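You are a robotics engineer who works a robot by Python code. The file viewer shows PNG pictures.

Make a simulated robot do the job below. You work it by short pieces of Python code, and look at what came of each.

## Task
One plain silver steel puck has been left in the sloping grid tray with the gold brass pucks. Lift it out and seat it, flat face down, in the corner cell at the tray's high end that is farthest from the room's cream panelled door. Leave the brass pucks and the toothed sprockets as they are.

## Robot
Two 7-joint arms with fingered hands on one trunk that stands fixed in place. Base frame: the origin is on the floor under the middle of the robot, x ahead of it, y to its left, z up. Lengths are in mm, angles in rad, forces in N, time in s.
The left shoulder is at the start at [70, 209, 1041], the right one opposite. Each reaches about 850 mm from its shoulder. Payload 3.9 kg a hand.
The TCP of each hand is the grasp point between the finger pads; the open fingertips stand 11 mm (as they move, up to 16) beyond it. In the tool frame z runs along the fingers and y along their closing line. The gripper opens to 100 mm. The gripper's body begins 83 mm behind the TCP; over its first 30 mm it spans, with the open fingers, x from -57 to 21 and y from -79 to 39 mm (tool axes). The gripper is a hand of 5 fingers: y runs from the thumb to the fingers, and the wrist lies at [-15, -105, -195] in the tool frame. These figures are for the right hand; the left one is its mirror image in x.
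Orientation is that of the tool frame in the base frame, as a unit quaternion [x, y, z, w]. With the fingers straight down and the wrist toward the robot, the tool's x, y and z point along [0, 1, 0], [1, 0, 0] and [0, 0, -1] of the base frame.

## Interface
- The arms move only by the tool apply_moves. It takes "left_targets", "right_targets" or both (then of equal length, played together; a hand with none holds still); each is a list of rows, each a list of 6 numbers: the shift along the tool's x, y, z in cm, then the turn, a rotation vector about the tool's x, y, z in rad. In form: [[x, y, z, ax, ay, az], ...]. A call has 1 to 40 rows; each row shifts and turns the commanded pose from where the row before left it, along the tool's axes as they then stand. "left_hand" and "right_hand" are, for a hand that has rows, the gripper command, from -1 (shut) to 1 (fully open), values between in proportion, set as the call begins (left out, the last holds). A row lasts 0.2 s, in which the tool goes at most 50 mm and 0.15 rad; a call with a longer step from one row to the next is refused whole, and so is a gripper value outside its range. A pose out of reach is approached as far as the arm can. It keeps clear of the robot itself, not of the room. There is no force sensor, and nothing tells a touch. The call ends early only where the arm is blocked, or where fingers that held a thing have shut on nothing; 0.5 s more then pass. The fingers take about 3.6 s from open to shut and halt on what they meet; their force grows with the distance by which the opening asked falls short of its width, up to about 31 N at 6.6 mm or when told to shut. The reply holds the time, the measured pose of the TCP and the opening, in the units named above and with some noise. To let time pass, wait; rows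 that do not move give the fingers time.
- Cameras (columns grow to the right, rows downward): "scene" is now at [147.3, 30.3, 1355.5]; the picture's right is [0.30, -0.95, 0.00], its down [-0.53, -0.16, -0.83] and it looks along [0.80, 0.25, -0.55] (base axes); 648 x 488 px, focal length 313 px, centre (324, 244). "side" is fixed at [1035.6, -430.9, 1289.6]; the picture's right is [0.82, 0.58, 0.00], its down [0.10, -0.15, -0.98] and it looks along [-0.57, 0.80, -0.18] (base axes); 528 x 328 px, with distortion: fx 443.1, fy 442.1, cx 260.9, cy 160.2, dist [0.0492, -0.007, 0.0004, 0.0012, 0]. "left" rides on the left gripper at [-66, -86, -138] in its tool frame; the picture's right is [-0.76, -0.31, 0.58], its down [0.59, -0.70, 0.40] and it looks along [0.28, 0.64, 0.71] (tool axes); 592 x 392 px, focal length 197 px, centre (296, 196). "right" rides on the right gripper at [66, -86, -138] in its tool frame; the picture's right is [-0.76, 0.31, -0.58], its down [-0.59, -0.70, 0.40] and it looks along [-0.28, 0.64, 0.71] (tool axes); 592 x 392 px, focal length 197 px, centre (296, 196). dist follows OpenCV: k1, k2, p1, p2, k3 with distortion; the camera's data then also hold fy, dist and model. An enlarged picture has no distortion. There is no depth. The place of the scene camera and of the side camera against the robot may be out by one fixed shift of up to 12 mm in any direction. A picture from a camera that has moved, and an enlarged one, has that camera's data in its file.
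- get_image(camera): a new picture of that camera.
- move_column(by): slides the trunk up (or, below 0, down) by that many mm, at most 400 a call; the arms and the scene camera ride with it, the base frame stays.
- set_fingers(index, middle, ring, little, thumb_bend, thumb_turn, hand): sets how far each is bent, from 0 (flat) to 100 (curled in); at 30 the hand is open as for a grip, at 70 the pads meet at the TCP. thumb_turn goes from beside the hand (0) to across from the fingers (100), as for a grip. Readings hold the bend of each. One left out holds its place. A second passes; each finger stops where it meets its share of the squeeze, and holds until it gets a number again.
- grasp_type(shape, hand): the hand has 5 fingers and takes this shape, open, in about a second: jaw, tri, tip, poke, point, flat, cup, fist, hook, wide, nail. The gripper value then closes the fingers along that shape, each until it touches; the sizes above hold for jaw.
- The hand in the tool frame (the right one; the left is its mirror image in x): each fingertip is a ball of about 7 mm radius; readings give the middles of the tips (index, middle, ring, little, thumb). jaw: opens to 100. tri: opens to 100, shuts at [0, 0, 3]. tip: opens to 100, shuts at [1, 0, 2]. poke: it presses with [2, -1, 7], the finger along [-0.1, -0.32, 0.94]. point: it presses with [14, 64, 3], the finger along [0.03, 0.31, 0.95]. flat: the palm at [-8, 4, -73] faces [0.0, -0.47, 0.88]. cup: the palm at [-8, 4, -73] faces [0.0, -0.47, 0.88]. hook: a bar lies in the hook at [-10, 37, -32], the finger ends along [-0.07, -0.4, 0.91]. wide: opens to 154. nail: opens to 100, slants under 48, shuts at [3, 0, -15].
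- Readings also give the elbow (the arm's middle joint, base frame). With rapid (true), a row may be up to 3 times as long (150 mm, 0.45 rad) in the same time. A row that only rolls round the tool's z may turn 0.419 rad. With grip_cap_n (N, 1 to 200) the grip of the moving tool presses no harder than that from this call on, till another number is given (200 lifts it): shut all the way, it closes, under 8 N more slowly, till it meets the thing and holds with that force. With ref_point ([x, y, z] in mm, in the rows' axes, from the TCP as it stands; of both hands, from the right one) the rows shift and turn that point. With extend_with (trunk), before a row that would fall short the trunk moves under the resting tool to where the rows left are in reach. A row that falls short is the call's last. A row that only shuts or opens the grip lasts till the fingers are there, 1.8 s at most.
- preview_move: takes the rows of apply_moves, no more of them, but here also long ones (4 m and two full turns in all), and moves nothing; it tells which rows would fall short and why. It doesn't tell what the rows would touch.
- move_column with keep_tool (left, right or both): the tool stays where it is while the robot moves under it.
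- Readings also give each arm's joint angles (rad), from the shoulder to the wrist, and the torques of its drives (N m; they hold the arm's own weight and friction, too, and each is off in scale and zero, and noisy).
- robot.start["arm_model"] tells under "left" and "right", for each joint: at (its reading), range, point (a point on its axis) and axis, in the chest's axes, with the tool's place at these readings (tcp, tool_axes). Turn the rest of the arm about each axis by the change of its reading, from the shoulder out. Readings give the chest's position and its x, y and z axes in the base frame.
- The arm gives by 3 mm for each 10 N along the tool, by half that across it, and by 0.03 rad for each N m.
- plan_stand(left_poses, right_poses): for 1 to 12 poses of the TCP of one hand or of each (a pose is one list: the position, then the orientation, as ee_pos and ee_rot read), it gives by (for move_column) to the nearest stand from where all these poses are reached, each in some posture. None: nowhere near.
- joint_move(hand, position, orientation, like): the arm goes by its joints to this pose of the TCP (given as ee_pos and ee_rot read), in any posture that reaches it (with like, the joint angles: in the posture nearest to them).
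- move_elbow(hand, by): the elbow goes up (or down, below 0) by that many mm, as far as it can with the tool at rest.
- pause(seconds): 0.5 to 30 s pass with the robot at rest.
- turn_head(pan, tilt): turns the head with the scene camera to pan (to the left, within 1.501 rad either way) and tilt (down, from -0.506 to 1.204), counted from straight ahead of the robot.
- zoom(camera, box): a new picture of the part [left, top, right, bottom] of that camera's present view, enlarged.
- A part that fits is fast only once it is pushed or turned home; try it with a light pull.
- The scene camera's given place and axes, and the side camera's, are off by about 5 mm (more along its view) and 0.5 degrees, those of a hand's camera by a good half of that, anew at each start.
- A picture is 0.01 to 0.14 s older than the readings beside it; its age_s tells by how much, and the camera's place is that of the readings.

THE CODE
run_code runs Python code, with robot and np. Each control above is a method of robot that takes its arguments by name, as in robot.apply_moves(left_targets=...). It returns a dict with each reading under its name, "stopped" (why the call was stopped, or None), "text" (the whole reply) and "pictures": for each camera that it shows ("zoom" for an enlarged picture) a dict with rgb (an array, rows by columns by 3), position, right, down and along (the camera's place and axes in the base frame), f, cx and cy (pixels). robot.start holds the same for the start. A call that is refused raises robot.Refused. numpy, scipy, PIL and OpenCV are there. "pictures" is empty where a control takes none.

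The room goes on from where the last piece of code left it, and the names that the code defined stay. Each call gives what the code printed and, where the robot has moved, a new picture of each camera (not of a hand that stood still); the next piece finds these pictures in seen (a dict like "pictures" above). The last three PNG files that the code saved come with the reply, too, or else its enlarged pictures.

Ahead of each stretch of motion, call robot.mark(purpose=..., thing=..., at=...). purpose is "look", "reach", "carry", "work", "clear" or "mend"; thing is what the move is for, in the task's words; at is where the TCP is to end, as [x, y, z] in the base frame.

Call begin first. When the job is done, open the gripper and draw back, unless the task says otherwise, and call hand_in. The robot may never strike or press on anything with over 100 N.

Request:
begin()

```text
The code runs in /workdir/runs/start0.
t: 0.0
left_ee_pos: [427.5, 405.2, 1243.3]
left_ee_rot: [0.584, 0.812, 0.0, -0.001]
left_width: 99.7
left_shape: jaw
left_bend: [30.0, 30.0, 30.0, 30.0, 30.0, 98.0]
left_fingertips: [[-6.0, 55.5, 0.2], [11.5, 57.4, 4.6], [27.7, 57.9, 0.4], [42.7, 54.0, -20.9], [0.2, -59.0, 2.6]]
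left_joint angles: [2.772, 1.155, 1.312, 1.48, 0.611, 2.485, 2.693]
left_joint torques: [9.42, -9.93, 6.34, -1.85, -0.55, -0.47, 0.04]
left_elbow: [129.3, 462.6, 1171.2]
right_ee_pos: [366.6, 0.3, 1245.5]
right_ee_rot: [0.585, 0.811, 0.0, 0.0]
right_width: 99.9
right_shape: jaw
right_bend: [30.0, 30.0, 30.0, 30.0, 30.0, 98.0]
right_fingertips: [[6.8, 55.1, 0.5], [-10.9, 57.3, 4.4], [-27.9, 57.8, -0.4], [-42.7, 53.2, -21.2], [-0.4, -58.0, 2.4]]
right_joint angles: [2.667, 0.539, 1.58, 1.62, 1.426, 1.984, -2.911]
right_joint torques: [9.15, 0.5, 4.55, -5.64, -0.65, -0.66, 0.02]
right_elbow: [191.3, -328.3, 1275.8]
trunk travel left (down, up): [-683.0, 157.0]
chest position: [-0.1, -0.1, 1042.1]
chest axes: [[1.0, 0.0, 0.0], [0.0, 1.0, 0.0], [0.0, 0.0, 1.0]]
head pan, tilt: [0.302, 0.583]
at 0 s; pictures: scene, right, left, side
```

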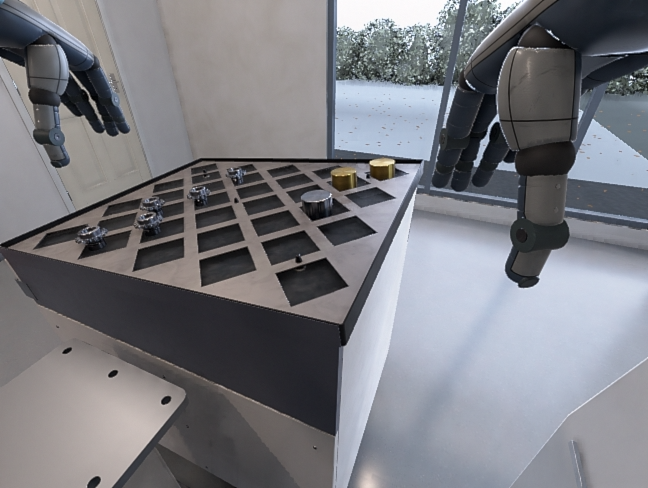

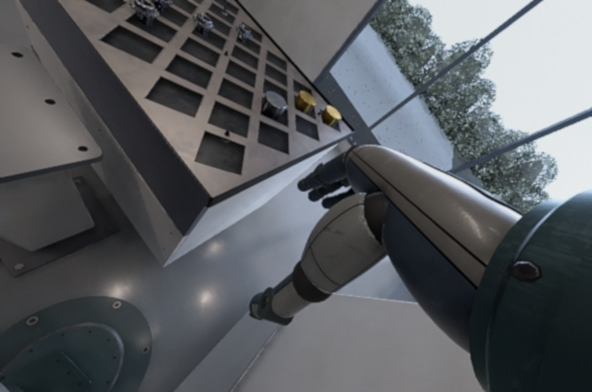

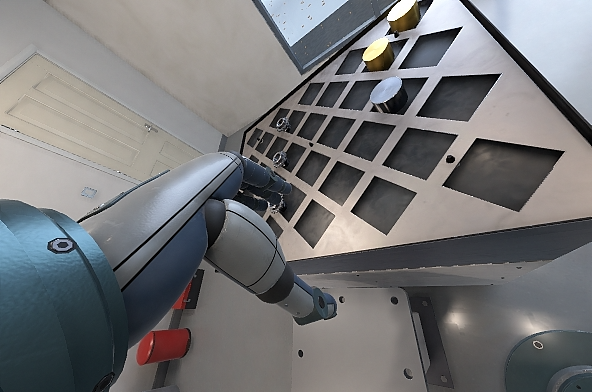

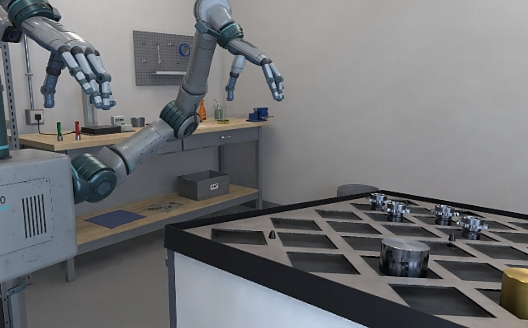

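```python
from PIL import Image
import json
S=robot.start
print(S.keys())
for k,p in S['pictures'].items():
    print(k,{kk:(np.round(v,4).tolist() if kk not in('rgb','model') else None) for kk,v in p.items()})
    Image.fromarray(p['rgb']).save(f's0_{k}.png')
print(S['arm_model'])
r=robot.zoom(camera='scene',box=[200,130,440,350])
z1=r['pictures']['zoom']; print({kk:v for kk,v in z1.items() if kk!='rgb'}, z1['rgb'].shape)
Image.fromarray(z1['rgb']).save('z1.png')
r=robot.zoom(camera='scene',box=[0,130,280,340])
z2=r['pictures']['zoom']
Image.fromarray(z2['rgb']).save('z2.png')
r=robot.zoom(camera='side',box=[150,150,528,328])
z3=r['pictures']['zoom']
Image.fromarray(z3['rgb']).save('z3.png')
```

```text
dict_keys(['stopped', 'text', 't', 'left_ee_pos', 'left_ee_rot', 'left_width', 'left_shape', 'left_bend', 'left_fingertips', 'left_joint angles', 'left_joint torques', 'left_elbow', 'right_ee_pos', 'right_ee_rot', 'right_width', 'right_shape', 'right_bend', 'right_fingertips', 'right_joint angles', 'right_joint torques', 'right_elbow', 'trunk travel left (down, up)', 'chest position', 'chest axes', 'head pan, tilt', 'pictures', 'arm_model'])
scene {'position': [147.3, 30.3, 1355.5], 'right': [0.2972, -0.9548, 0.0], 'down': [-0.5253, -0.1635, -0.835], 'along': [0.7973, 0.2482, -0.5502], 'f': 313.0, 'cx': 324.0, 'cy': 244.0, 'age_s': 0.048, 'rgb': None}
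right {'position': [262.8, 36.3, 1383.5], 'right': [0.5302, -0.6219, 0.5763], 'down': [-0.4817, -0.7802, -0.399], 'along': [0.6978, -0.0661, -0.7133], 'f': 197.0, 'cx': 296.0, 'cy': 196.0, 'age_s': 0.023, 'rgb': None}
left {'position': [365.8, 315.0, 1382.3], 'right': [-0.0515, -0.8158, -0.576], 'down': [-0.8538, 0.3351, -0.3983], 'along': [0.518, 0.4714, -0.7137], 'f': 197.0, 'cx': 296.0, 'cy': 196.0, 'age_s': 0.036, 'rgb': None}
side {'position': [1035.6, -430.9, 1289.6], 'right': [0.8163, 0.5777, 0.0], 'down': [0.1033, -0.1459, -0.9839], 'along': [-0.5684, 0.8031, -0.1787], 'f': 443.1, 'cx': 260.9, 'cy': 160.2, 'fy': 442.1, 'dist': [0.0492, -0.007, 0.0004, 0.0012, 0.0], 'model': None, 'age_s': 0.027, 'rgb': None}
{'left': {'at': [2.77211, 1.15488, 1.31301, 1.47952, 0.61017, 2.48552, 2.69234], 'range': [[-1.15192, 2.96706], [-0.40143, 2.56563], [-2.56563, 2.56563], [0.03491, 2.51327], [-2.86234, 2.86234], [-2.86234, 2.86234], [-3.00197, 3.00197]], 'point': [[70.0, 139.5, 0.0], [70.0, 208.7, 0.0], [82.6, 287.8, 32.6], [128.6, 460.7, 130.3], [192.6, 455.8, 221.8], [322.8, 385.8, 396.9], [354.2, 396.3, 352.9]], 'axis': [[0.0, -1.0, 0.0], [-0.9325, 0.0, 0.3611], [-0.1459, -0.9147, -0.3768], [0.8175, 0.103, -0.5667], [-0.5682, 0.3057, -0.764], [-0.8174, 0.5495, 0.173], [-0.571, -0.1905, 0.7986]], 'slides': [False, False, False, False, False, False, False], 'tcp': [427.3, 404.9, 201.9], 'tool_axes': [[-0.3166, 0.9486, 0.0], [0.9486, 0.3166, 0.0001], [0.0001, 0.0, -1.0]]}, 'right': {'at': [2.66721, 0.53878, 1.5804, 1.62054, 1.42646, 1.98479, -2.91086], 'range': [[-1.15192, 2.96706], [-0.40143, 2.56563], [-2.56563, 2.56563], [0.03491, 2.51327], [-2.86234, 2.86234], [-2.86234, 2.86234], [-3.00197, 3.00197]], 'point': [[70.0, -139.5, 0.0], [70.0, -208.8, 0.0], [103.9, -253.1, 66.0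], [189.6, -331.1, 233.7], [223.8, -249.9, 302.5], [271.0, -47.7, 399.3], [302.4, -37.2, 355.3]], 'axis': [[0.0, -1.0, 0.0], [0.8896, 0.0, -0.4567], [0.392, -0.5131, 0.7636], [-0.8918, -0.0082, 0.4524], [0.2061, 0.8827, 0.4223], [-0.1309, 0.8452, -0.5182], [0.5709, 0.1905, -0.7986]], 'slides': [False, False, False, False, False, False, False], 'tcp': [366.1, -0.2, 204.3], 'tool_axes': [[-0.3161, 0.9487, 0.0004], [0.9487, 0.3161, 0.0], [-0.0001, 0.0004, -1.0]]}}
{'position': array([ 147.3,   30.3, 1355.5]), 'right': array([ 0.2972, -0.9548,  0.    ]), 'down': array([-0.5253, -0.1635, -0.835 ]), 'along': array([ 0.7973,  0.2482, -0.5502]), 'f': 694.2, 'cx': 332.9, 'cy': 252.9, 'age_s': 0.048} (488, 648, 3)
at 0 s; pictures: z1.png, z2.png, z3.png
```

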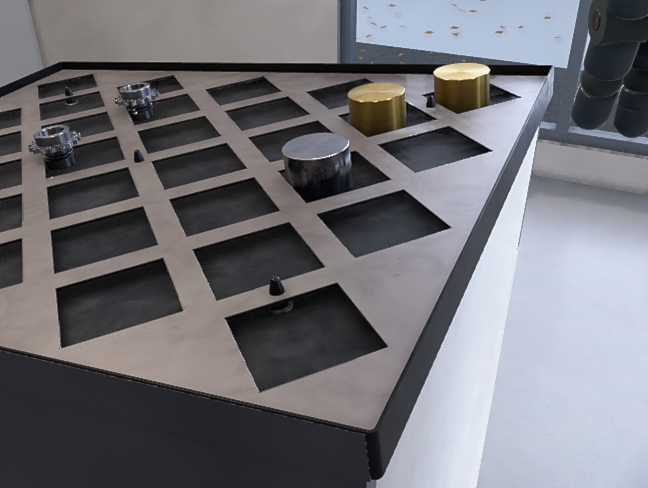

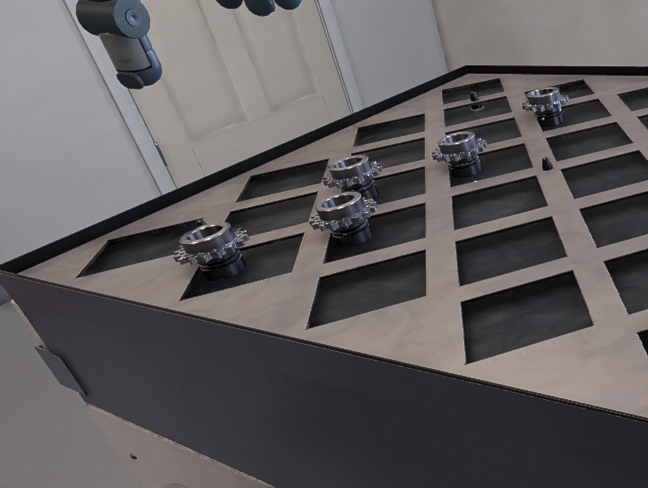

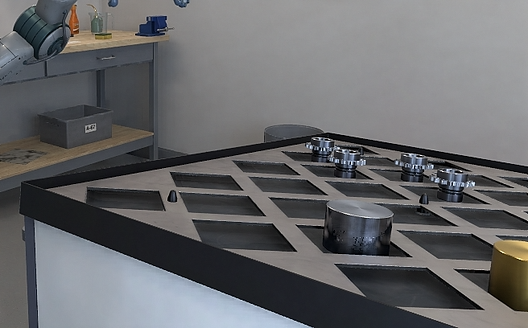

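```python
def zoom(cam,box,name=None):
    r=robot.zoom(camera=cam,box=box); z=r['pictures']['zoom']
    if name: Image.fromarray(z['rgb']).save(name+'.png')
    return z
zl1=zoom('left',[330,0,592,230],'zl1')
zl2=zoom('left',[220,40,460,270],'zl2')
zr1=zoom('right',[130,30,380,220],'zr1')
for z in (zl1,zl2,zr1,z2,z3): print(z['rgb'].shape,z['f'],z['cx'],z['cy'])
```

```text
(392, 592, 3) 335.8 87.5 334.1
(392, 592, 3) 335.8 221.0 265.9
(392, 592, 3) 406.4 380.6 342.5
(488, 648, 3) 724.3 749.8 264.8
(328, 528, 3) 627.5 156.6 90.8
at 0 s; pictures: zl1.png, zl2.png, zr1.png
```

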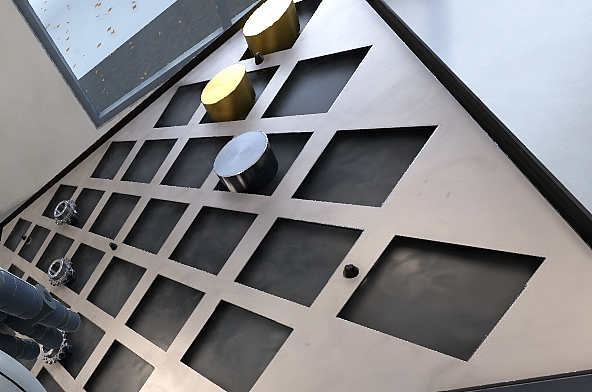

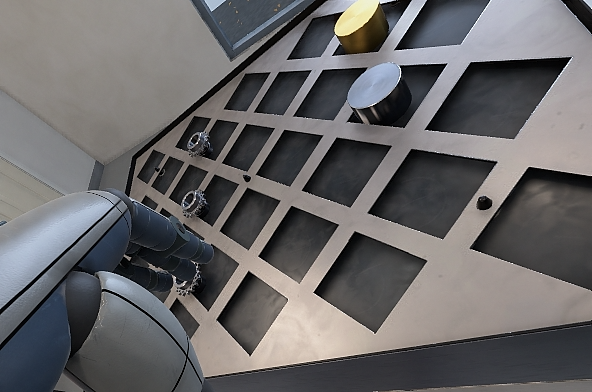

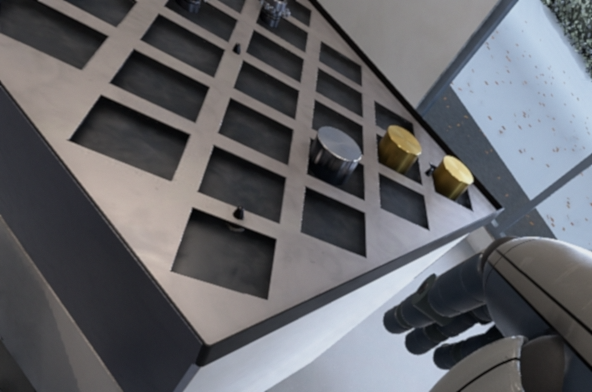

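```python
def ray(c,uv):
    u,v=uv
    if 'dist' in c and c.get('dist') is not None:
        import cv2
        K=np.array([[c['f'],0,c['cx']],[0,c['fy'],c['cy']],[0,0,1]])
        x,y=cv2.undistortPoints(np.array([[[u,v]]],float),K,np.array(c['dist']))[0,0]
    else:
        x,y=(u-c['cx'])/c['f'],(v-c['cy'])/c['f']
    d=np.array(c['along'])+x*np.array(c['right'])+y*np.array(c['down'])
    return np.array(c['position'],float),d/np.linalg.norm(d)
def proj(c,P):
    d=np.asarray(P,float)-np.array(c['position'])
    z=d@np.array(c['along'])
    return np.stack([c['cx']+c['f']*(d@np.array(c['right']))/z,c['cy']+c['f']*(d@np.array(c['down']))/z],-1)
def tri(obs):
    A=np.zeros((3,3));b=np.zeros(3);R=[ray(c,uv) for c,uv in obs]
    for o,d in R:
        M=np.eye(3)-np.outer(d,d);A+=M;b+=M@o
    P=np.linalg.solve(A,b)
    return P,[round(float(np.linalg.norm(np.cross(P-o,d))),1) for o,d in R]
np.set_printoptions(precision=3,suppress=True)
sp=S['pictures']
F={
'cL':[(z1,(225,318)),(zl1,(337,317)),(zr1,(192,208)),(z3,(160,190))],
'cT':[(z1,(337,283)),(zl1,(395,236)),(zr1,(276,238)),(z3,(165,211))],
'cR':[(z1,(388,346)),(zl1,(545,257)),(zr1,(268,299))],
'cB':[(z1,(260,392)),(zl1,(468,361)),(zr1,(171,271)),(z3,(87,188))],
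'puck':[(z1,(316,147)),(zl1,(241,153)),(zr1,(339,143)),(z3,(360,208))],
'g1':[(z1,(377,92)),(zl1,(224,84)),(zr1,(404,139))],
'g2':[(z1,(462,71)),(zl1,(268,14)),(zr1,(458,169))],
'A':[(z1,(376,432)),(zr1,(207,346)),(z3,(22,183))],
'B':[(z1,(553,67)),(zr1,(503,209))],
'C':[(z2,(467,66)),(zl2,(133,157))],
'D':[(z2,(-4,268)),(z3,(326,133))],
}
for k,o in F.items(): print(k,*tri(o))
print('door handle',tri([(sp['scene'],(113,82)),(sp['left'],(150,127))]))
```

```text
cL [550.43  258.428 991.159] [8.0, 4.0, 4.3, 4.3]
cT [613.56  182.309 999.256] [10.2, 5.3, 4.7, 2.5]
cR [ 541.858  117.998 1002.196] [8.9, 3.3, 5.9]
cB [473.803 194.319 998.473] [7.3, 3.6, 3.5, 2.0]
puck [ 825.408  272.708 1020.724] [11.3, 5.1, 7.2, 4.2]
g1 [1003.481  248.884 1021.01 ] [14.4, 6.4, 8.3]
g2 [1094.293  151.174 1028.909] [15.0, 6.9, 8.6]
A [ 440.08   102.305 1025.197] [8.7, 6.7, 3.6]
B [ 979.863   29.99  1093.515] [8.5, 8.5]
C [1237.524  923.599  923.706] [11.8, 11.8]
D [524.199 993.93  923.707] [1.7, 1.7]
door handle (array([2023.289, 2155.831, 1098.881]), [11.4, 11.4])
at 0 s; pictures: none, as the robot has not moved
```

```python
zp_s=zoom('scene',[263,165,371,246],'zp_s')
zp_d=zoom('side',[350,222,460,290],'zp_d')
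zp_l=zoom('left',[340,62,440,128],'zp_l')
for z in (zp_s,zp_d,zp_l): print(z['rgb'].shape,z['f'],z['cx'],z['cy'])
```

```text
(488, 648, 3) 1877.7 366.0 475.0
(328, 528, 3) 2140.0 -424.8 -295.6
(392, 592, 3) 1166.3 -260.5 793.9
at 0 s; pictures: zp_s.png, zp_d.png, zp_l.png
```

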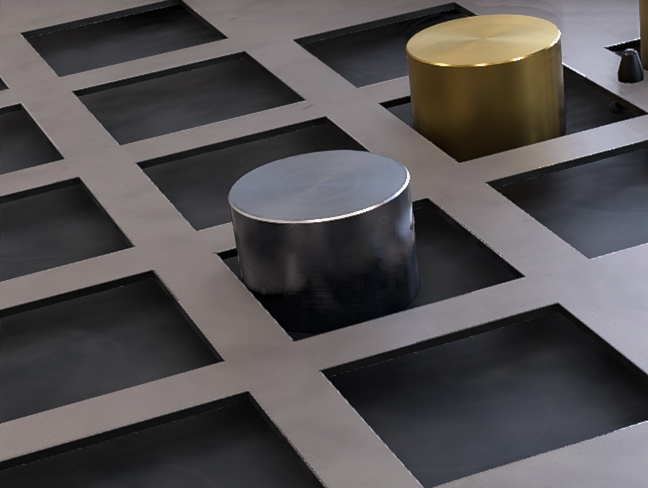

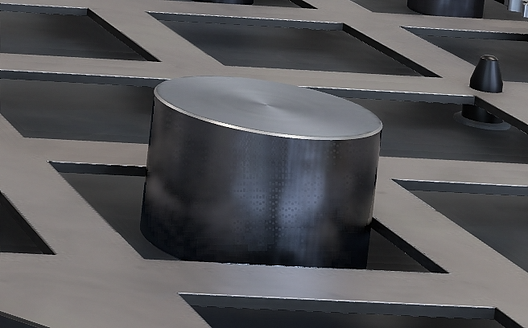

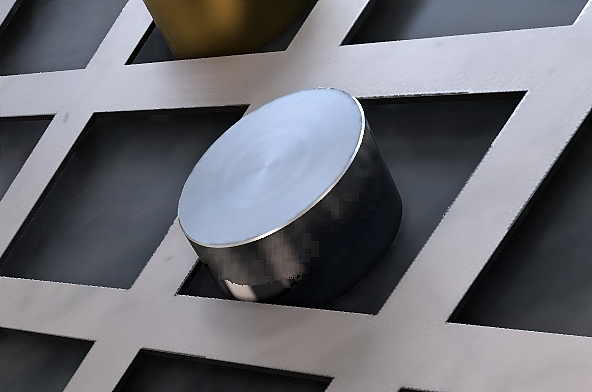

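```python
zc_s=zoom('scene',[258,240,366,321],'zc_s')
zc_d=zoom('side',[190,205,300,273],'zc_d')
zc_l=zoom('left',[425,120,575,220],'zc_l')
for z in (zc_s,zc_d,zc_l): print(z['rgb'].shape,z['f'],z['cx'],z['cy'])
```

```text
(488, 648, 3) 1877.7 396.0 25.0
(328, 528, 3) 2129.9 340.2 -214.3
(392, 592, 3) 772.3 -503.7 297.9
at 0 s; pictures: zc_s.png, zc_d.png, zc_l.png
```

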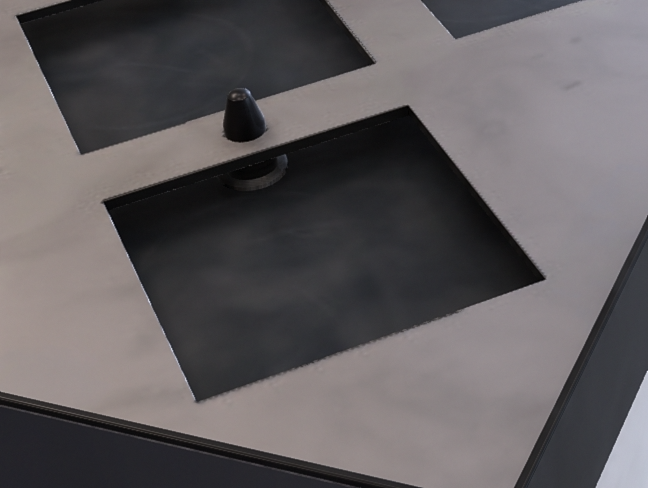

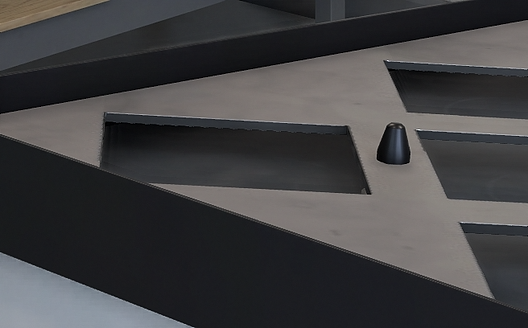

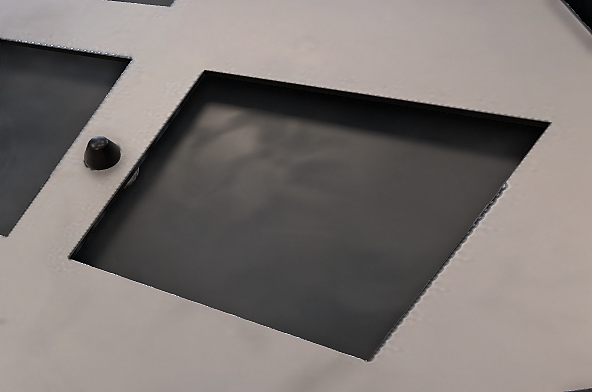

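```python
from scipy.optimize import least_squares
from scipy.spatial.transform import Rotation as Rot
sg={'B':(-1,-1),'L':(1,-1),'T':(1,1),'R':(-1,1)}
OBS=[]
def add(cam,z,lst):
    for (i,j,k,u,v) in lst: OBS.append((cam,z,i,j,k,(u,v)))
add('scene',zc_s,[(0,0,'L',103,202),(0,0,'T',409,105),(0,0,'R',546,278),(0,0,'B',196,402),(1,0,'B',81,154),(1,0,'R',375,63),(1,0,'L',16,15),(1,1,'B',456,38)])
add('left',zc_l,[(0,0,'T',205,70),(0,0,'R',551,122),(0,0,'B',369,361),(0,0,'L',69,258),(1,0,'R',132,58),(1,0,'B',6,237)])
add('side',zc_d,[(0,0,'B',105,112),(0,0,'L',348,125),(0,0,'T',371,194),(1,0,'B',415,130),(1,0,'R',449,198),(1,-1,'B',384,61),(1,-1,'R',408,112),(1,1,'B',459,222)])
add('scene',zp_s,[(2,1,'L',216,253),(2,1,'B',294,340),(2,1,'R',525,277),(2,1,'T',427,198),(1,1,'L',321,371),(1,1,'T',558,303),(2,2,'L',486,182),(2,2,'B',590,258),(3,1,'L',136,163),(3,1,'T',327,116),(3,1,'B',196,230),(3,2,'L',379,103),(3,2,'B',459,162),(2,0,'T',153,270),(2,0,'R',224,361),(1,0,'T',249,391),(3,0,'T',79,177),(3,0,'R',134,246),(4,1,'L',73,91),(4,1,'T',246,51),(4,1,'R',305,99),(4,1,'B',120,145)])
add('left',zp_l,[(2,1,'R',527,91),(2,1,'B',377,314),(2,1,'L',176,294),(3,1,'R',249,105),(3,1,'B',129,288),(3,1,'T',94,113),(1,1,'L',447,322),(2,2,'L',341,44),(3,2,'L',125,64),(3,2,'B',287,50),(2,0,'T',141,348),(2,0,'R',333,376)])
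add('side',zp_d,[(2,1,'B',49,161),(2,1,'T',448,272),(2,2,'B',179,293),(3,1,'B',393,179)])
add('right',zr1,[(0,0,'L',192,208),(0,0,'T',276,238),(0,0,'R',268,299),(0,0,'B',171,271),(1,-1,'L',101,95),(1,-1,'T',189,135),(1,-1,'R',172,180),(1,-1,'B',69,141),(1,1,'R',365,256),(1,1,'B',301,234),(2,2,'R',429,229),(2,2,'B',380,208)])
add('scene',z2,[(1,-1,'B',466,364),(1,-1,'R',594,324),(1,-1,'T',573,270),(1,-1,'L',461,302),(2,-2,'B',306,329),(2,-2,'R',426,295),(3,-3,'B',179,300),(4,-4,'B',76,277)])
add('left',zl2,[(1,-1,'T',354,232),(1,-1,'R',427,260),(1,-1,'B',375,333),(1,-1,'L',314,291),(2,-2,'B',250,355),(2,-2,'R',288,298)])
cams=['scene','side','left','right']
def corr(c,d):
    # d: shift in the camera's own axes (3), turn in its own axes (3)
    Rm=np.stack([c['right'],c['down'],c['along']],1)
    U,_,Vt=np.linalg.svd(Rm);Rm=U@Vt
    R2=Rm@Rot.from_rotvec(d[3:]).as_matrix()
    o=dict(c);o['position']=np.array(c['position'])+Rm@d[:3];o['right'],o['down'],o['along']=R2.T
    return o
u0=np.array([77,64,-7.]);u0/=np.linalg.norm(u0);v0=np.array([63,-76,8.]);v0-=u0*(u0@v0);v0/=np.linalg.norm(v0)
G0=np.stack([u0,v0,np.cross(v0,u0)],1)
def grid(x):
    G=Rot.from_rotvec(x[3:6]).as_matrix()@G0
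    return x[:3],G,x[6],x[7],x[8]
def gpt(x,i,j,k=None,h=0):
    c,G,p,q,s=grid(x);a,b=sg[k] if k else (0,0)
    return c+G@np.array([i*p+a*s/2,j*q+b*s/2,h])
def cd(x,cam): k=cams.index(cam); return x[9+6*k:15+6*k]
def res(x):
    r=[]
    for cam,z,i,j,k,uv in OBS:
        r+=list((proj(corr(z,cd(x,cam)),gpt(x,i,j,k))-np.array(uv)-0.5)/1.5)
    sh=x[33:36]
    for cam in cams:
        d=cd(x,cam)
        if cam in('scene','side'):
            Rm=np.stack([sp[cam]['right'],sp[cam]['down'],sp[cam]['along']],1)
            r+=list((d[:3]-Rm.T@sh)/np.array([4,4,6]))+list(d[3:]/0.007)
        else: r+=list(d[:3]/np.array([2,2,3]))+list(d[3:]/0.005)
    r+=list(sh/6)
    return np.array(r)
x0=np.zeros(36);x0[:3]=[545,188,998];x0[6:9]=[127,127,99]
sol=least_squares(res,x0,loss='soft_l1',x_scale='jac');X=sol.x
print(grid(X));
for cam in cams: print(cam,cd(X,cam))
print(X[33:])
rr=res(X)[:2*len(OBS)].reshape(-1,2)*1.5
print('rms',np.sqrt((rr**2).mean()))
for o,e in zip(OBS,rr):
    if np.linalg.norm(e)>2.5: print(o[0],o[2:],e)
J=sol.jac;C=np.linalg.inv(J.T@J);print(np.sqrt(np.diag(C))[:9])
print(gpt(X,2,1))
```

```text
(array([544.883, 191.469, 995.291]), array([[ 0.767,  0.641,  0.013],
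       [ 0.635, -0.763,  0.121],
       [-0.088,  0.085,  0.993]]), np.float64(129.02273307937958), np.float64(128.69280092213592), np.float64(99.80090760713283))
scene [-7.45   1.983 17.246 -0.004 -0.009 -0.005]
side [ 1.386  4.739  1.071 -0.001  0.001  0.003]
left [ 0.032  0.256 -0.672  0.001 -0.002 -0.002]
right [ 0.501 -0.009 -0.078  0.     0.001  0.002]
[ 1.205  4.022 -4.449]
rms 0.6510795048553001
right (1, 1, 'B', (301, 234)) [-0.98  -2.599]
[2.616 2.145 3.674 0.004 0.003 0.003 0.969 0.956 0.749]
[825.402 257.191 983.507]
at 0 s; pictures: none, as the robot has not moved
```

```python
import cv2
def cc(cam,z): return corr(z,cd(X,cam))
c0,G,p_,q_,s_=grid(X); n=G[:,2]
Pt,e=tri([(cc('scene',zp_s),(321,185)),(cc('side',zp_d),(270,104)),(cc('left',zp_l),(266,168))]);print(Pt,e, G.T@(Pt-gpt(X,2,1)))
def onplane(c,uv,P0,nn):
    o,d=ray(c,uv);return o+d*((P0-o)@nn)/(d@nn)
for cam,z,pts in [('scene',zp_s,[(229,198),(410,174),(335,150),(305,223)]),('side',zp_d,[(154,92),(383,127)]),('left',zp_l,[(178,215),(330,88),(364,120),(215,247),(300,216)])]:
    print(cam,[np.round(G.T@(onplane(cc(cam,z),uv,Pt,n)-Pt),1)[:2].tolist() for uv in pts],[round(np.linalg.norm(onplane(cc(cam,z),uv,Pt,n)-Pt),1) for uv in pts])
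def circ(P,r,Gm=None,N=90):
    Gm=G if Gm is None else Gm
    t=np.linspace(0,2*np.pi,N);return P+r*(np.outer(np.cos(t),Gm[:,0])+np.outer(np.sin(t),Gm[:,1]))
def draw(c,curves,name,gain=1.0,sc=2):
    im=np.clip(255*(c['rgb']/255.)**(1/gain),0,255).astype(np.uint8)
    im=cv2.resize(im,None,fx=sc,fy=sc,interpolation=cv2.INTER_CUBIC)
    cols=[(255,0,0),(0,255,0),(0,128,255),(255,255,0),(255,0,255),(0,255,255)]
    for k,P in enumerate(curves):
        for uv in np.atleast_2d(proj(c,P)):
            cv2.circle(im,(int(round(uv[0]*sc)),int(round(uv[1]*sc))),1,cols[k%6],-1)
    Image.fromarray(im).save(name+'.png')
for cam,z,nm in [('scene',zp_s,'o1'),('side',zp_d,'o2'),('left',zp_l,'o3')]:
    draw(cc(cam,z),[circ(Pt,37.5),circ(Pt-45*n,37.5),circ(Pt-55*n,37.5)],nm,gain=1.8)
```

```text
[ 827.834  277.989 1016.09 ] [0.6, 0.7, 0.5] [ 12.214 -11.551  34.893]
scene [[9.7, -36.5], [-13.3, 35.0], [32.4, 19.2], [-34.4, -19.1]] [np.float64(37.7), np.float64(37.4), np.float64(37.6), np.float64(39.4)]
side [[-37.1, -10.2], [31.6, 19.2]] [np.float64(38.5), np.float64(37.0)]
left [[29.0, -23.8], [-5.7, 36.4], [-31.1, 20.7], [-0.8, -38.0], [-31.0, -22.2]] [np.float64(37.5), np.float64(36.8), np.float64(37.3), np.float64(38.0), np.float64(38.1)]
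at 0 s; pictures: o1.png, o2.png, o3.png
```

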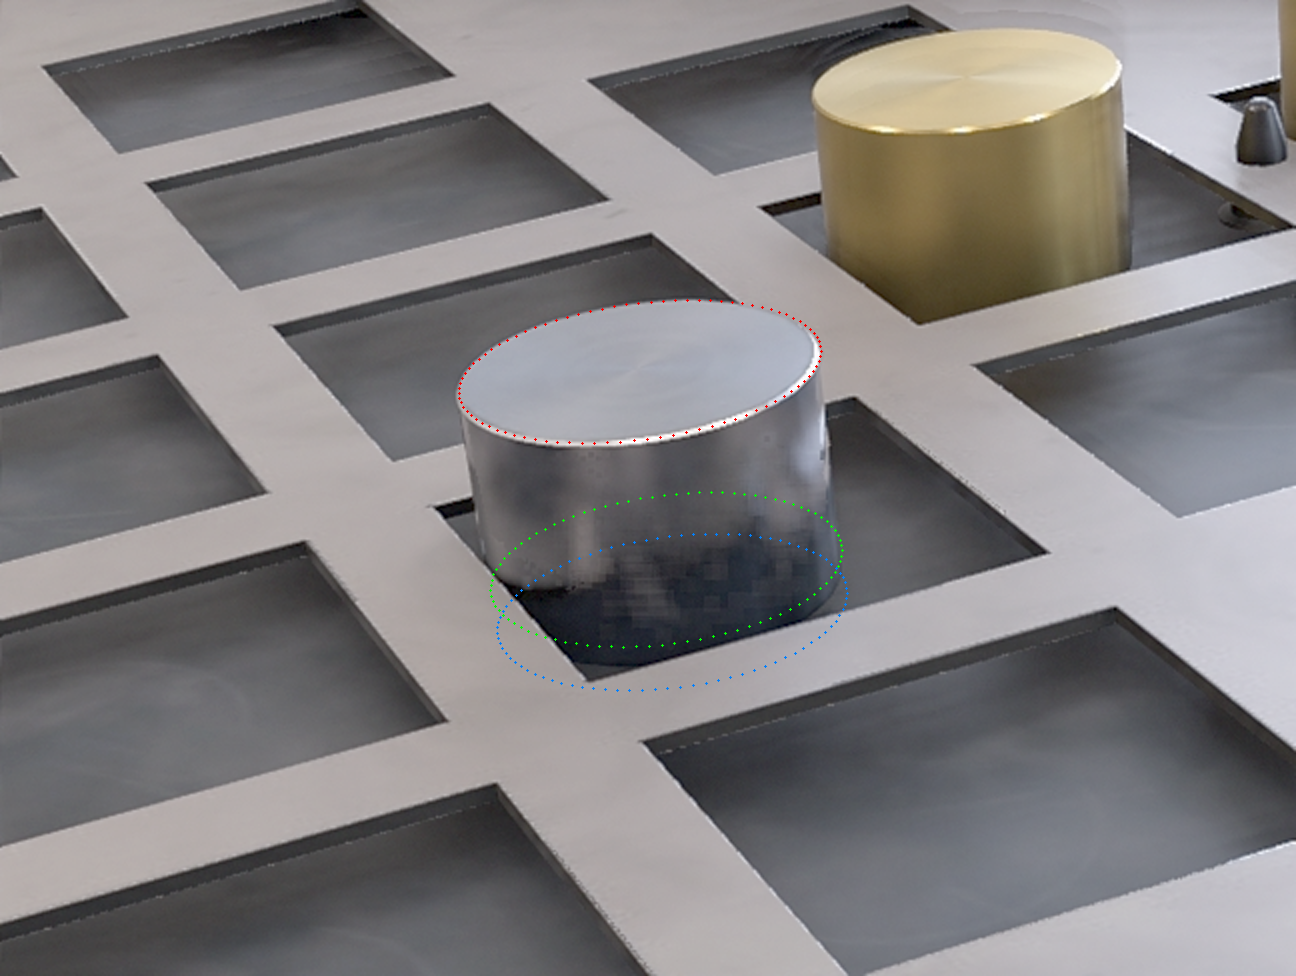

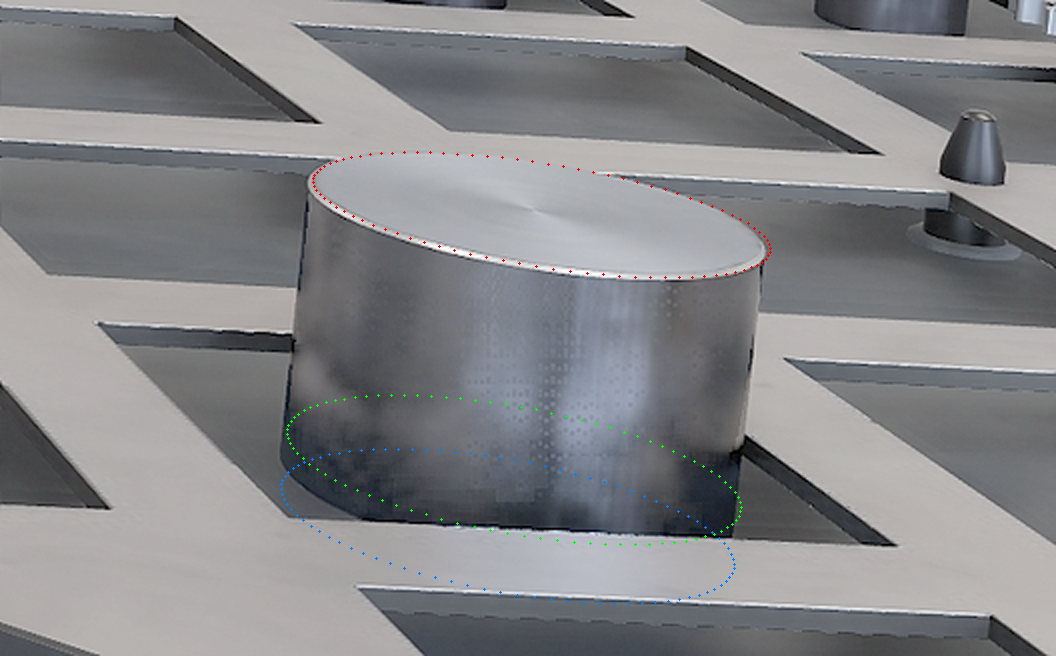

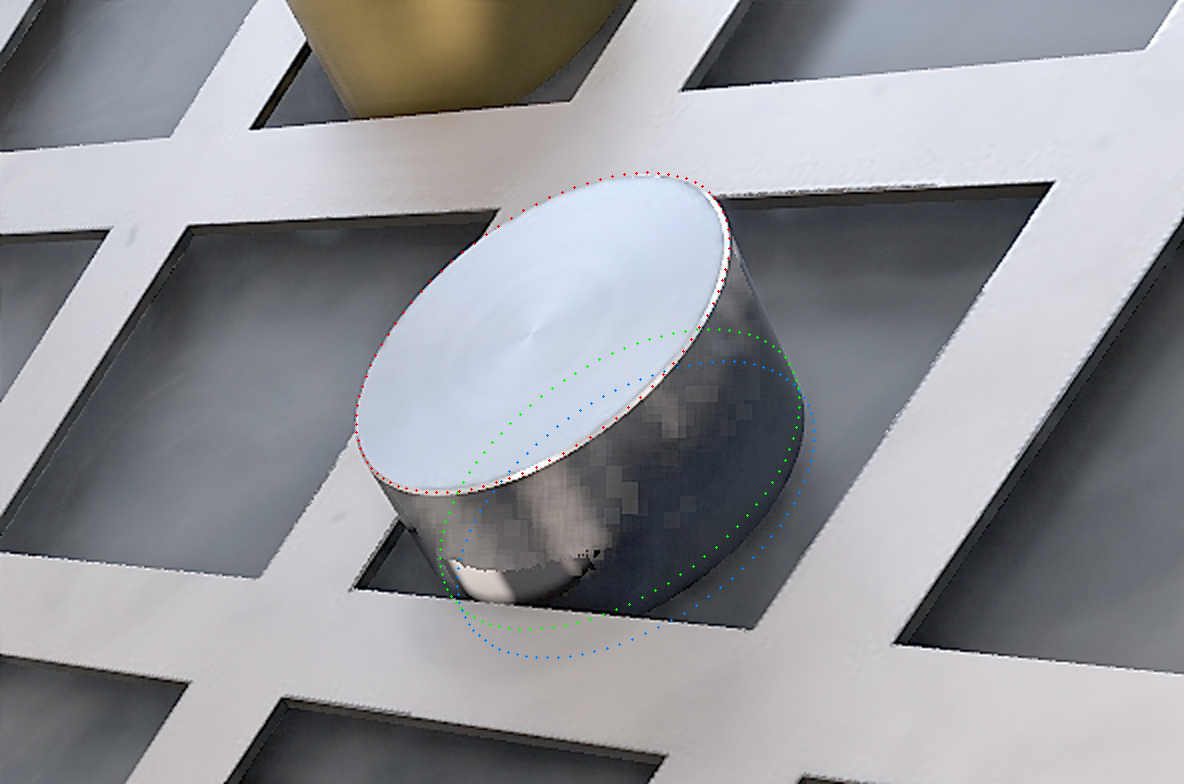

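```python
AM=S['arm_model']['left']
def fk(q,chest=np.array([0,0,1042.])):
    R=np.eye(3);t=np.zeros(3);pts=[]
    for k in range(7):
        a=np.array(AM['axis'][k]);a/=np.linalg.norm(a);p=np.array(AM['point'][k])
        pts.append(R@p+t+chest)
        Rk=Rot.from_rotvec(a*(q[k]-AM['at'][k])).as_matrix()
        t=t+R@(p-Rk@p);R=R@Rk
    return R@np.array(AM['tcp'])+t+chest,R@np.array(AM['tool_axes']).T,np.array(pts)
def hand_R(az,phi,th):
    az,phi,th=np.radians([az,phi,th])
    z=-n;y=np.array([np.cos(az),np.sin(az),0]);y-=z*(y@z);y/=np.linalg.norm(y);x=np.cross(y,z)
    B=np.stack([x,y,z],1)
    return B@Rot.from_rotvec([-th,0,0]).as_matrix()@Rot.from_rotvec([0,-phi,0]).as_matrix(),B
tips_open=np.array([[-6,56,0],[11,57,4],[28,58,0],[43,54,-21],[0,-58,3.]])
tips_75=np.array([[-6,43,3.5],[11,44,7.5],[28,39,4.5],[43,20,-12],[0,-44,6.]])
sh=np.array([70,208.7])
for az,phi,th in [(7,0,14),(35,15,9),(40,20,7),(44,23,5),(44,23,6),(44,23,7),(46,25,5)]:
    R,B=hand_R(az,phi,th)
    T=Pt-15*n-5*B[:,0]
    w=T+R@np.array([15,-105,-195])
    print(az,phi,th,'wrist',w,'dist',np.linalg.norm(w[:2]-sh).round(1))
    print('   h open',20+(tips_open@R.T)@n,' h grip',20+(tips_75@R.T)@n,' x',(tips_75@R.T)@B[:,0]-5)
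    print('   ',robot.plan_stand(left_poses=[list(T)+list(Rot.from_matrix(R).as_quat())])['text'])
for q4 in [0.035,0.1,0.2,0.3,0.4,0.5,0.6,0.7]:
    q=np.array(AM['at']);q[3]=q4;pts=fk(q)[2];print(q4,np.linalg.norm(pts[5]-pts[1]).round(1))
```

```text
7 0 14 wrist [ 680.656  288.212 1166.738] dist 615.8
   h open [33.548 29.908 34.031 53.44   3.058]  h grip [27.007 23.367 25.069 36.482  3.534]  x [-11.   6.  23.  38.  -5.]
    by: None
35 15 9 wrist [ 686.793  270.182 1170.843] dist 619.8
   h open [30.294 22.289 21.915 37.49   8.065]  h grip [24.921 16.916 14.65  23.585  7.393]  x [-11.701   3.684  20.881  39.641  -6.553]
    by: None
40 20 7 wrist [ 684.583  273.987 1168.604] dist 618.0
   h open [28.862 19.482 17.563 31.57  10.134]  h grip [24.013 14.633 11.051 19.032  9.042]  x [-11.835   2.771  19.772  39.511  -7.052]
    by: None
44 23 5 wrist [ 684.588  274.807 1168.342] dist 618.1
   h open [27.216 17.018 14.156 27.226 12.194]  h grip [22.874 12.676  8.374 16.01  10.663]  x [-11.891   2.195  19.016  39.27   -7.344]
    by: None
44 23 6 wrist [ 682.511  272.601 1166.509] dist 615.8
   h open [28.185 18.022 15.182 28.16  11.191]  h grip [23.622 13.459  9.076 16.367  9.908]  x [-11.891   2.195  19.016  39.27   -7.344]
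    by: None
44 23 7 wrist [ 680.46   270.414 1164.623] dist 613.6
   h open [29.152 19.026 16.209 29.091 10.191]  h grip [24.37  14.244  9.783 16.725  9.156]  x [-11.891   2.195  19.016  39.27   -7.344]
    by: None
46 25 5 wrist [ 681.279  273.748 1165.257] dist 614.7
   h open [27.407 16.725 13.267 25.563 12.236]  h grip [23.114 12.432  7.548 14.474 10.748]  x [-11.917   1.8    18.475  39.043  -7.536]
    by: None
0.035 626.0
0.1 627.3
0.2 627.9
0.3 627.0
0.4 624.5
0.5 620.5
0.6 614.9
0.7 607.8
at 0 s; pictures: scene, side
```

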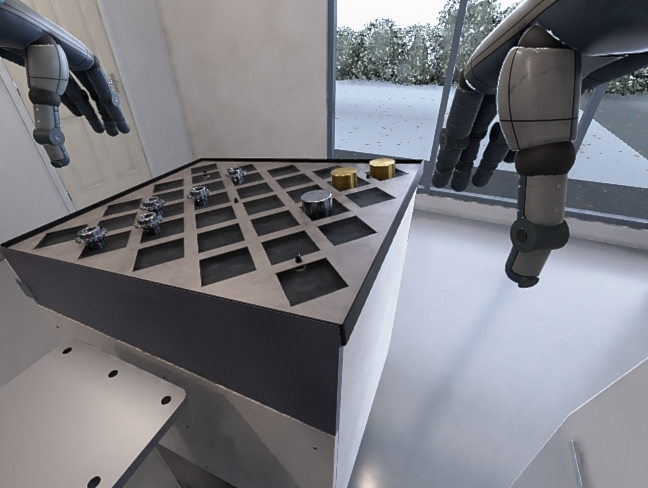

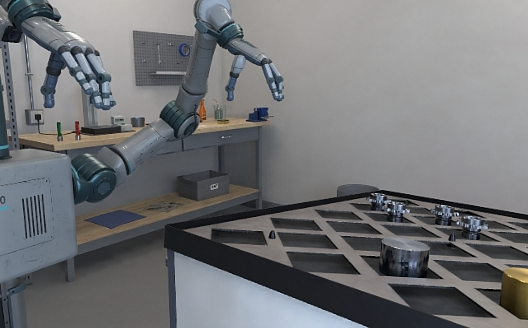

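```python
def pose(T,R): return [float(a) for a in T]+[float(a) for a in Rot.from_matrix(R).as_quat()]
for az,phi,th in [(7,0,14),(44,23,6),(7,0,30),(44,30,15),(-35,-25,15)]:
    R,B=hand_R(az,phi,th)
    out=[]
    for back in [0,5,10,15,20,30,40,60,90]:
        T=Pt-15*n-5*B[:,0]-np.array([back,0,0])
        w=T+R@np.array([15,-105,-195])
        r=robot.plan_stand(left_poses=[pose(T,R)])
        out.append((back,float(np.linalg.norm(w[:2]-sh).round(0)),r.get('by')))
    print(az,phi,th,out)
print(r)
```

```text
7 0 14 [(0, 616.0, None), (5, 611.0, None), (10, 606.0, None), (15, 601.0, None), (20, 596.0, 100.0), (30, 586.0, 100.0), (40, 576.0, 100.0), (60, 556.0, 100.0), (90, 527.0, 100.0)]
44 23 6 [(0, 616.0, None), (5, 611.0, None), (10, 606.0, None), (15, 601.0, None), (20, 596.0, 100.0), (30, 586.0, 100.0), (40, 576.0, 100.0), (60, 556.0, 100.0), (90, 526.0, 100.0)]
7 0 30 [(0, 575.0, 0.0), (5, 570.0, 0.0), (10, 565.0, 0.0), (15, 560.0, 0.0), (20, 555.0, 100.0), (30, 545.0, 100.0), (40, 535.0, 100.0), (60, 516.0, 100.0), (90, 486.0, 0.0)]
44 30 15 [(0, 586.0, 100.0), (5, 581.0, 100.0), (10, 576.0, 100.0), (15, 571.0, 100.0), (20, 566.0, 100.0), (30, 556.0, 100.0), (40, 546.0, 100.0), (60, 526.0, 100.0), (90, 497.0, 0.0)]
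-35 -25 15 [(0, 605.0, None), (5, 600.0, None), (10, 596.0, 100.0), (15, 591.0, 100.0), (20, 586.0, 100.0), (30, 576.0, 100.0), (40, 566.0, 100.0), (60, 546.0, 100.0), (90, 517.0, 100.0)]
{'stopped': None, 'text': 'by: 100.0', 'by': 100.0, 'pictures': {}}
at 0 s; pictures: scene, side
```

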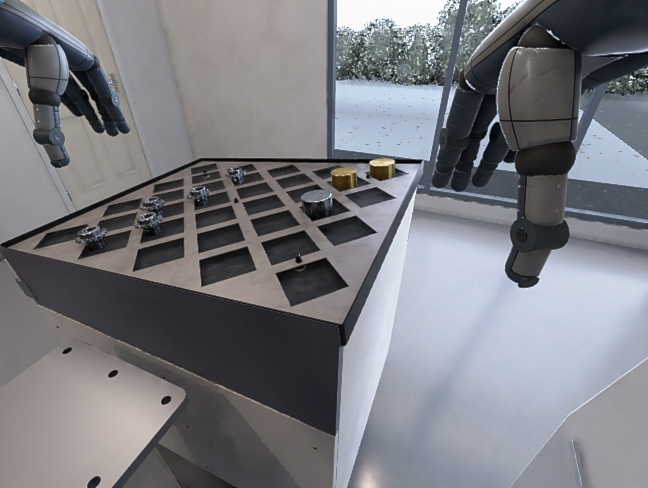

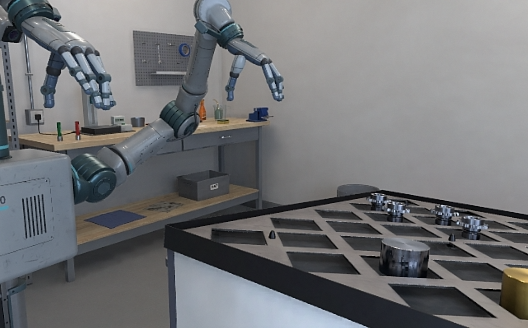

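```python
def rows_between(poses):
    rows=[]
    for (T0,R0),(T1,R1) in zip(poses[:-1],poses[1:]):
        rows.append([float(a) for a in R0.T@(T1-T0)/10]+[float(a) for a in Rot.from_matrix(R0.T@R1).as_rotvec()])
    return rows
def interp(a,b,N):
    rv=Rot.from_matrix(a[1].T@b[1]).as_rotvec()
    return [(a[0]+(b[0]-a[0])*s,a[1]@Rot.from_rotvec(rv*s).as_matrix()) for s in np.linspace(0,1,N+1)]
cur=(np.array(S['left_ee_pos'],float),Rot.from_quat(S['left_ee_rot']).as_matrix())
for az,phi,th in [(44,23,6),(44,27,9)]:
    R,B=hand_R(az,phi,th)
    T=Pt-15*n-5*B[:,0]-np.array([0,0,125])
    ps=interp(cur,(T-[50,0,0],R),14)+interp((T-[50,0,0],R),(T+[25,0,0],R),15)[1:]
    print([float(np.linalg.norm(t+r@np.array([15,-105,-195])-[70,208.7,1042]).round(0)) for t,r in ps[1:]])
    r=robot.preview_move(left_targets=rows_between(ps));print(r)
```

```text
[491.0, 481.0, 474.0, 469.0, 467.0, 468.0, 471.0, 478.0, 486.0, 498.0, 512.0, 528.0, 546.0, 566.0, 571.0, 576.0, 581.0, 586.0, 591.0, 596.0, 601.0, 606.0, 611.0, 616.0, 621.0, 626.0, 631.0, 636.0, 641.0]
{'stopped': None, 'text': 'left hand would fall short: row 6, 7, 8, 9, 10, 11, 12, 13, 14, 28 (row 6: joint 3, 7 at its end (1 is at the shoulder); short by 36.0 mm and 0.052 rad; no clear posture reaches the last pose from here; with extend_with the robot looks for a place from which the rows are in reach)\nleft fingertips at the last pose, as now bent (base frame): [[900.0, 305.0, 882.0], [892.0, 316.0, 870.0], [881.0, 329.0, 866.0], [862.0, 342.0, 877.0], [816.0, 229.0, 875.0]]', 'left hand would fall short': 'row 6, 7, 8, 9, 10, 11, 12, 13, 14, 28 (row 6: joint 3, 7 at its end (1 is at the shoulder); short by 36.0 mm and 0.052 rad; no clear posture reaches the last pose from here; with extend_with the robot looks for a place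 from which the rows are in reach)', 'left fingertips at the last pose, as now bent (base frame)': [[900.0, 305.0, 882.0], [892.0, 316.0, 870.0], [881.0, 329.0, 866.0], [862.0, 342.0, 877.0], [816.0, 229.0, 875.0]], 'pictures': {}}
[490.0, 479.0, 471.0, 465.0, 461.0, 461.0, 463.0, 468.0, 476.0, 487.0, 500.0, 515.0, 533.0, 553.0, 558.0, 563.0, 568.0, 573.0, 578.0, 583.0, 588.0, 593.0, 598.0, 603.0, 608.0, 613.0, 618.0, 623.0, 627.0]
{'stopped': None, 'text': 'left hand would fall short: row 5, 6, 7, 8, 9, 10, 11, 12, 13, 14 (row 5: joint 3, 7 at its end (1 is at the shoulder); short by 11.0 mm and 0.017 rad; another posture of the arm reaches the last pose; with extend_with the robot looks for a place from which the rows are in reach)\nleft fingertips at the last pose, as now bent (base frame): [[900.0, 305.0, 884.0], [893.0, 316.0, 872.0], [882.0, 329.0, 867.0], [862.0, 343.0, 877.0], [816.0, 230.0, 872.0]]', 'left hand would fall short': 'row 5, 6, 7, 8, 9, 10, 11, 12, 13, 14 (row 5: joint 3, 7 at its end (1 is at the shoulder); short by 11.0 mm and 0.017 rad; another posture of the arm reaches the last pose; with extend_with the robot looks for a place from which the rows are in reach)', 'left fingertips at the last pose, as now bent (base frame)': [[900.0, 305.0, 884.0], [893.0, 316.0, 872.0], [882.0, 329.0, 867.0], [862.0, 343.0, 877.0], [816.0, 230.0, 872.0]], 'pictures': {}}
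at 0 s; pictures: scene, side
```

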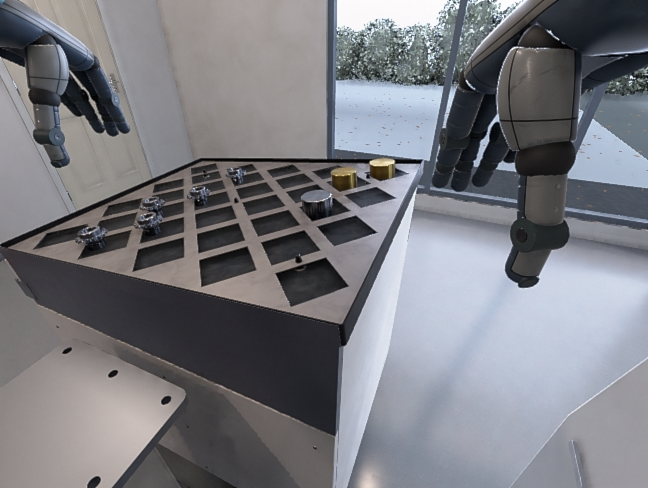

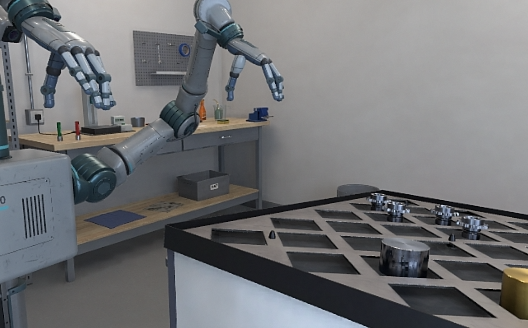

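```python
lo,hi=np.array(AM['range']).T
def swivel(pts):
    a=pts[5]-pts[1];a/=np.linalg.norm(a);e=pts[3]-pts[1];e-=a*(e@a)
    dn=np.array([0,0,-1.]);dn-=a*(dn@a);dn/=np.linalg.norm(dn);lf=np.cross(a,dn)
    return np.arctan2(e@lf,e@dn)   # 0 elbow down, +90 elbow out to the left
def ik(T,R,sw,q0,cz):
    def f(q):
        t,r,pts=fk(q,np.array([0,0,cz]))
        return np.r_[(t-T)/100,Rot.from_matrix(r.T@R).as_rotvec(),(swivel(pts)-sw+np.pi)%(2*np.pi)-np.pi]
    s=least_squares(f,q0);return s.x,s.cost
qs=np.array(S['left_joint angles']);print('start swivel',np.degrees(swivel(fk(qs)[2])))
def table(T,R,cz,sws=(0,20,40,60,80,100,120)):
    for sw in sws:
        o=[]
        for q0 in ([1.5,.5,1.,1.,0.6,1.5,2.7],[1.5,.5,1.,1.,-0.6,-1.5,0]):
            q,c=ik(T,R,np.radians(sw),np.array(q0),cz)
            o.append(str(np.round(q,2))+('' if c<1e-6 else 'FAIL'))
        print('  ',sw,*o)
R,B=hand_R(44,23,7);T=Pt-15*n-5*B[:,0]
print('grasp');table(T,R,1170)
for az in (-40,-20,0,20,44,75):
    R,B=hand_R(az,23,7);T=c0+20*n-5*B[:,0]
    print('place',az);table(T,R,1170,(20,40,60,80,100))
```

```text
start swivel 67.44356120001055
grasp
   0 [ 1.23  0.09  3.17  0.62 -0.45  1.23  3.64] [ 1.23  0.1   3.18  0.62 -2.91 -1.23  1.18]
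   20 [ 1.24  0.21  2.84  0.62 -0.17  1.23  3.76] [ 1.24  0.21  2.84  0.62 -2.64 -1.23  1.29]
   40 [1.29 0.31 2.5  0.62 0.12 1.19 3.88] [ 1.55  0.2   1.81  0.19 -1.73 -1.02  1.24]FAIL
   60 [1.38 0.39 2.14 0.62 0.42 1.13 4.  ] [ 1.38  0.39  2.14  0.62 -2.11 -1.13  1.47]
   80 [1.5  0.43 1.76 0.62 0.74 1.04 4.11] [ 1.5   0.43  1.76  0.62 -1.85 -1.04  1.52]
   100 [1.62 0.43 1.38 0.62 1.07 0.93 4.19] [ 1.62  0.43  1.38  0.62 -1.58 -0.93  1.54]
   120 [1.74 0.39 1.   0.62 1.43 0.81 4.24] [ 1.74  0.39  1.    0.62 -1.29 -0.81  1.52]
place -40
   20 [0.54 0.46 3.22 1.69 0.62 2.09 2.23] [ 0.54  0.46  3.22  1.69 -1.1  -2.09  0.52]
   40 [0.55 0.74 3.   1.69 1.04 1.75 2.43] [ 0.55  0.74  3.    1.69 -1.02 -1.75  0.37]
   60 [0.67 1.01 2.69 1.69 1.43 1.44 2.53] [ 3.82  2.13 -0.45  1.69 -0.88 -1.44  0.21]
   80 [1.1  1.22 2.1  1.69 1.83 1.17 2.51] [ 4.24  1.92 -1.05  1.69 -0.68 -1.17  0.01]
   100 [1.94 1.22 1.1  1.69 2.27 0.96 2.36] [ 1.94  1.22  1.1   1.69 -0.36 -0.96 -0.27]
place -20
   20 [0.4  0.44 3.27 1.92 0.48 1.93 2.64] [ 0.4   0.44  3.27  1.92 -1.41 -1.93  0.75]
   40 [0.38 0.75 3.11 1.92 0.85 1.59 2.89] [ 0.38  0.75  3.11  1.92 -1.35 -1.59  0.69]
   60 [0.46 1.05 2.88 1.92 1.19 1.26 3.05] [ 0.46  1.05  2.88  1.92 -1.25 -1.26  0.61]
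   80 [0.87 1.31 2.32 1.92 1.54 0.94 3.12] [ 0.87  1.31  2.32  1.92 -1.11 -0.94  0.48]
   100 [2.17 1.32 0.87 1.92 1.97 0.65 3.04] [ 2.17  1.32  0.87  1.92 -0.84 -0.65  0.23]
place 0
   20 [0.32 0.41 3.25 2.11 0.21 1.88 3.01] [ 0.32  0.41  3.25  2.11 -1.73 -1.88  1.06]
   40 [0.3  0.73 3.12 2.11 0.52 1.58 3.31] [ 0.3   0.73  3.12  2.11 -1.68 -1.58  1.11]
   60 [0.36 1.05 2.94 2.11 0.79 1.27 3.57] [ 3.5   2.09 -0.2   2.11 -1.64 -1.27  1.14]
   80 [0.74 1.34 2.44 2.11 1.03 0.95 3.79] [ 0.74  1.34  2.44  2.11 -1.6  -0.95  1.16]
   100 [2.35 1.35 0.72 2.11 1.26 0.63 3.98] [ 2.35  1.35  0.72  2.11 -1.56 -0.63  1.16]
place 20
   20 [ 0.31  0.37  3.15  2.22 -0.19  1.98  3.29] [ 0.31  0.37  3.15  2.22 -2.03 -1.98  1.45]
   40 [0.33 0.7  3.03 2.22 0.1  1.76 3.64] [ 3.47  2.44 -0.11  2.22 -1.95 -1.76  1.59]
   60 [0.43 1.02 2.83 2.22 0.36 1.51 3.97] [ 3.57  2.12 -0.31  2.22 -1.9  -1.51  1.71]
   80 [0.89 1.31 2.29 2.22 0.57 1.24 4.28] [ 0.89  1.31  2.29  2.22 -1.89 -1.24  1.82]
   100 [ 5.4   1.83 -2.3   2.22  0.73  0.95  4.58] [ 2.26  1.31  0.85  2.22 -1.91 -0.95  1.94]
place 44
   20 [ 0.38  0.31  2.97  2.24 -0.79  2.29  3.46] [ 0.38  0.31  2.97  2.24 -2.26 -2.29  1.99]
   40 [ 0.47  0.63  2.81  2.24 -0.48  2.21  3.8 ] [ 0.47  0.63  2.82  2.24 -2.06 -2.21  2.22]
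   60 [ 0.68  0.93  2.56  2.24 -0.14  2.02  4.18] [ 3.82  2.21 -0.58  2.24 -1.93 -2.02  2.39]
   80 [1.17 1.15 2.02 2.24 0.17 1.78 4.53] [ 4.32  1.99 -1.13  2.24 -1.86 -1.78  2.5 ]
   100 [2.01 1.15 1.13 2.24 0.44 1.5  4.86] [ 2.01  1.15  1.13  2.24 -1.82 -1.5   2.59]
place 75
   20 [ 0.52  0.19  2.77  2.09 -1.96  3.14  3.05]FAIL [ 0.52  0.19  2.77  2.09 -1.96 -3.14  3.05]FAIL
   40 [ 0.65  0.51  2.6   2.12 -1.53  3.14  3.39]FAIL [ 0.65  0.51  2.6   2.12 -1.53 -3.14  3.39]FAIL
   60 [ 0.95  0.73  2.29  2.08 -1.14  3.14  3.71]FAIL [ 0.95  0.73  2.29  2.08 -1.14 -3.14  3.71]FAIL
   80 [ 1.36  0.87  1.85  2.06 -0.31  2.6   4.48] [ 1.36  0.87  1.85  2.06 -1.33 -2.6   3.46]
   100 [1.85 0.87 1.32 2.06 0.24 2.19 4.95] [ 1.85  0.87  1.32  2.06 -1.35 -2.19  3.35]
at 0 s; pictures: none, as the robot has not moved
```

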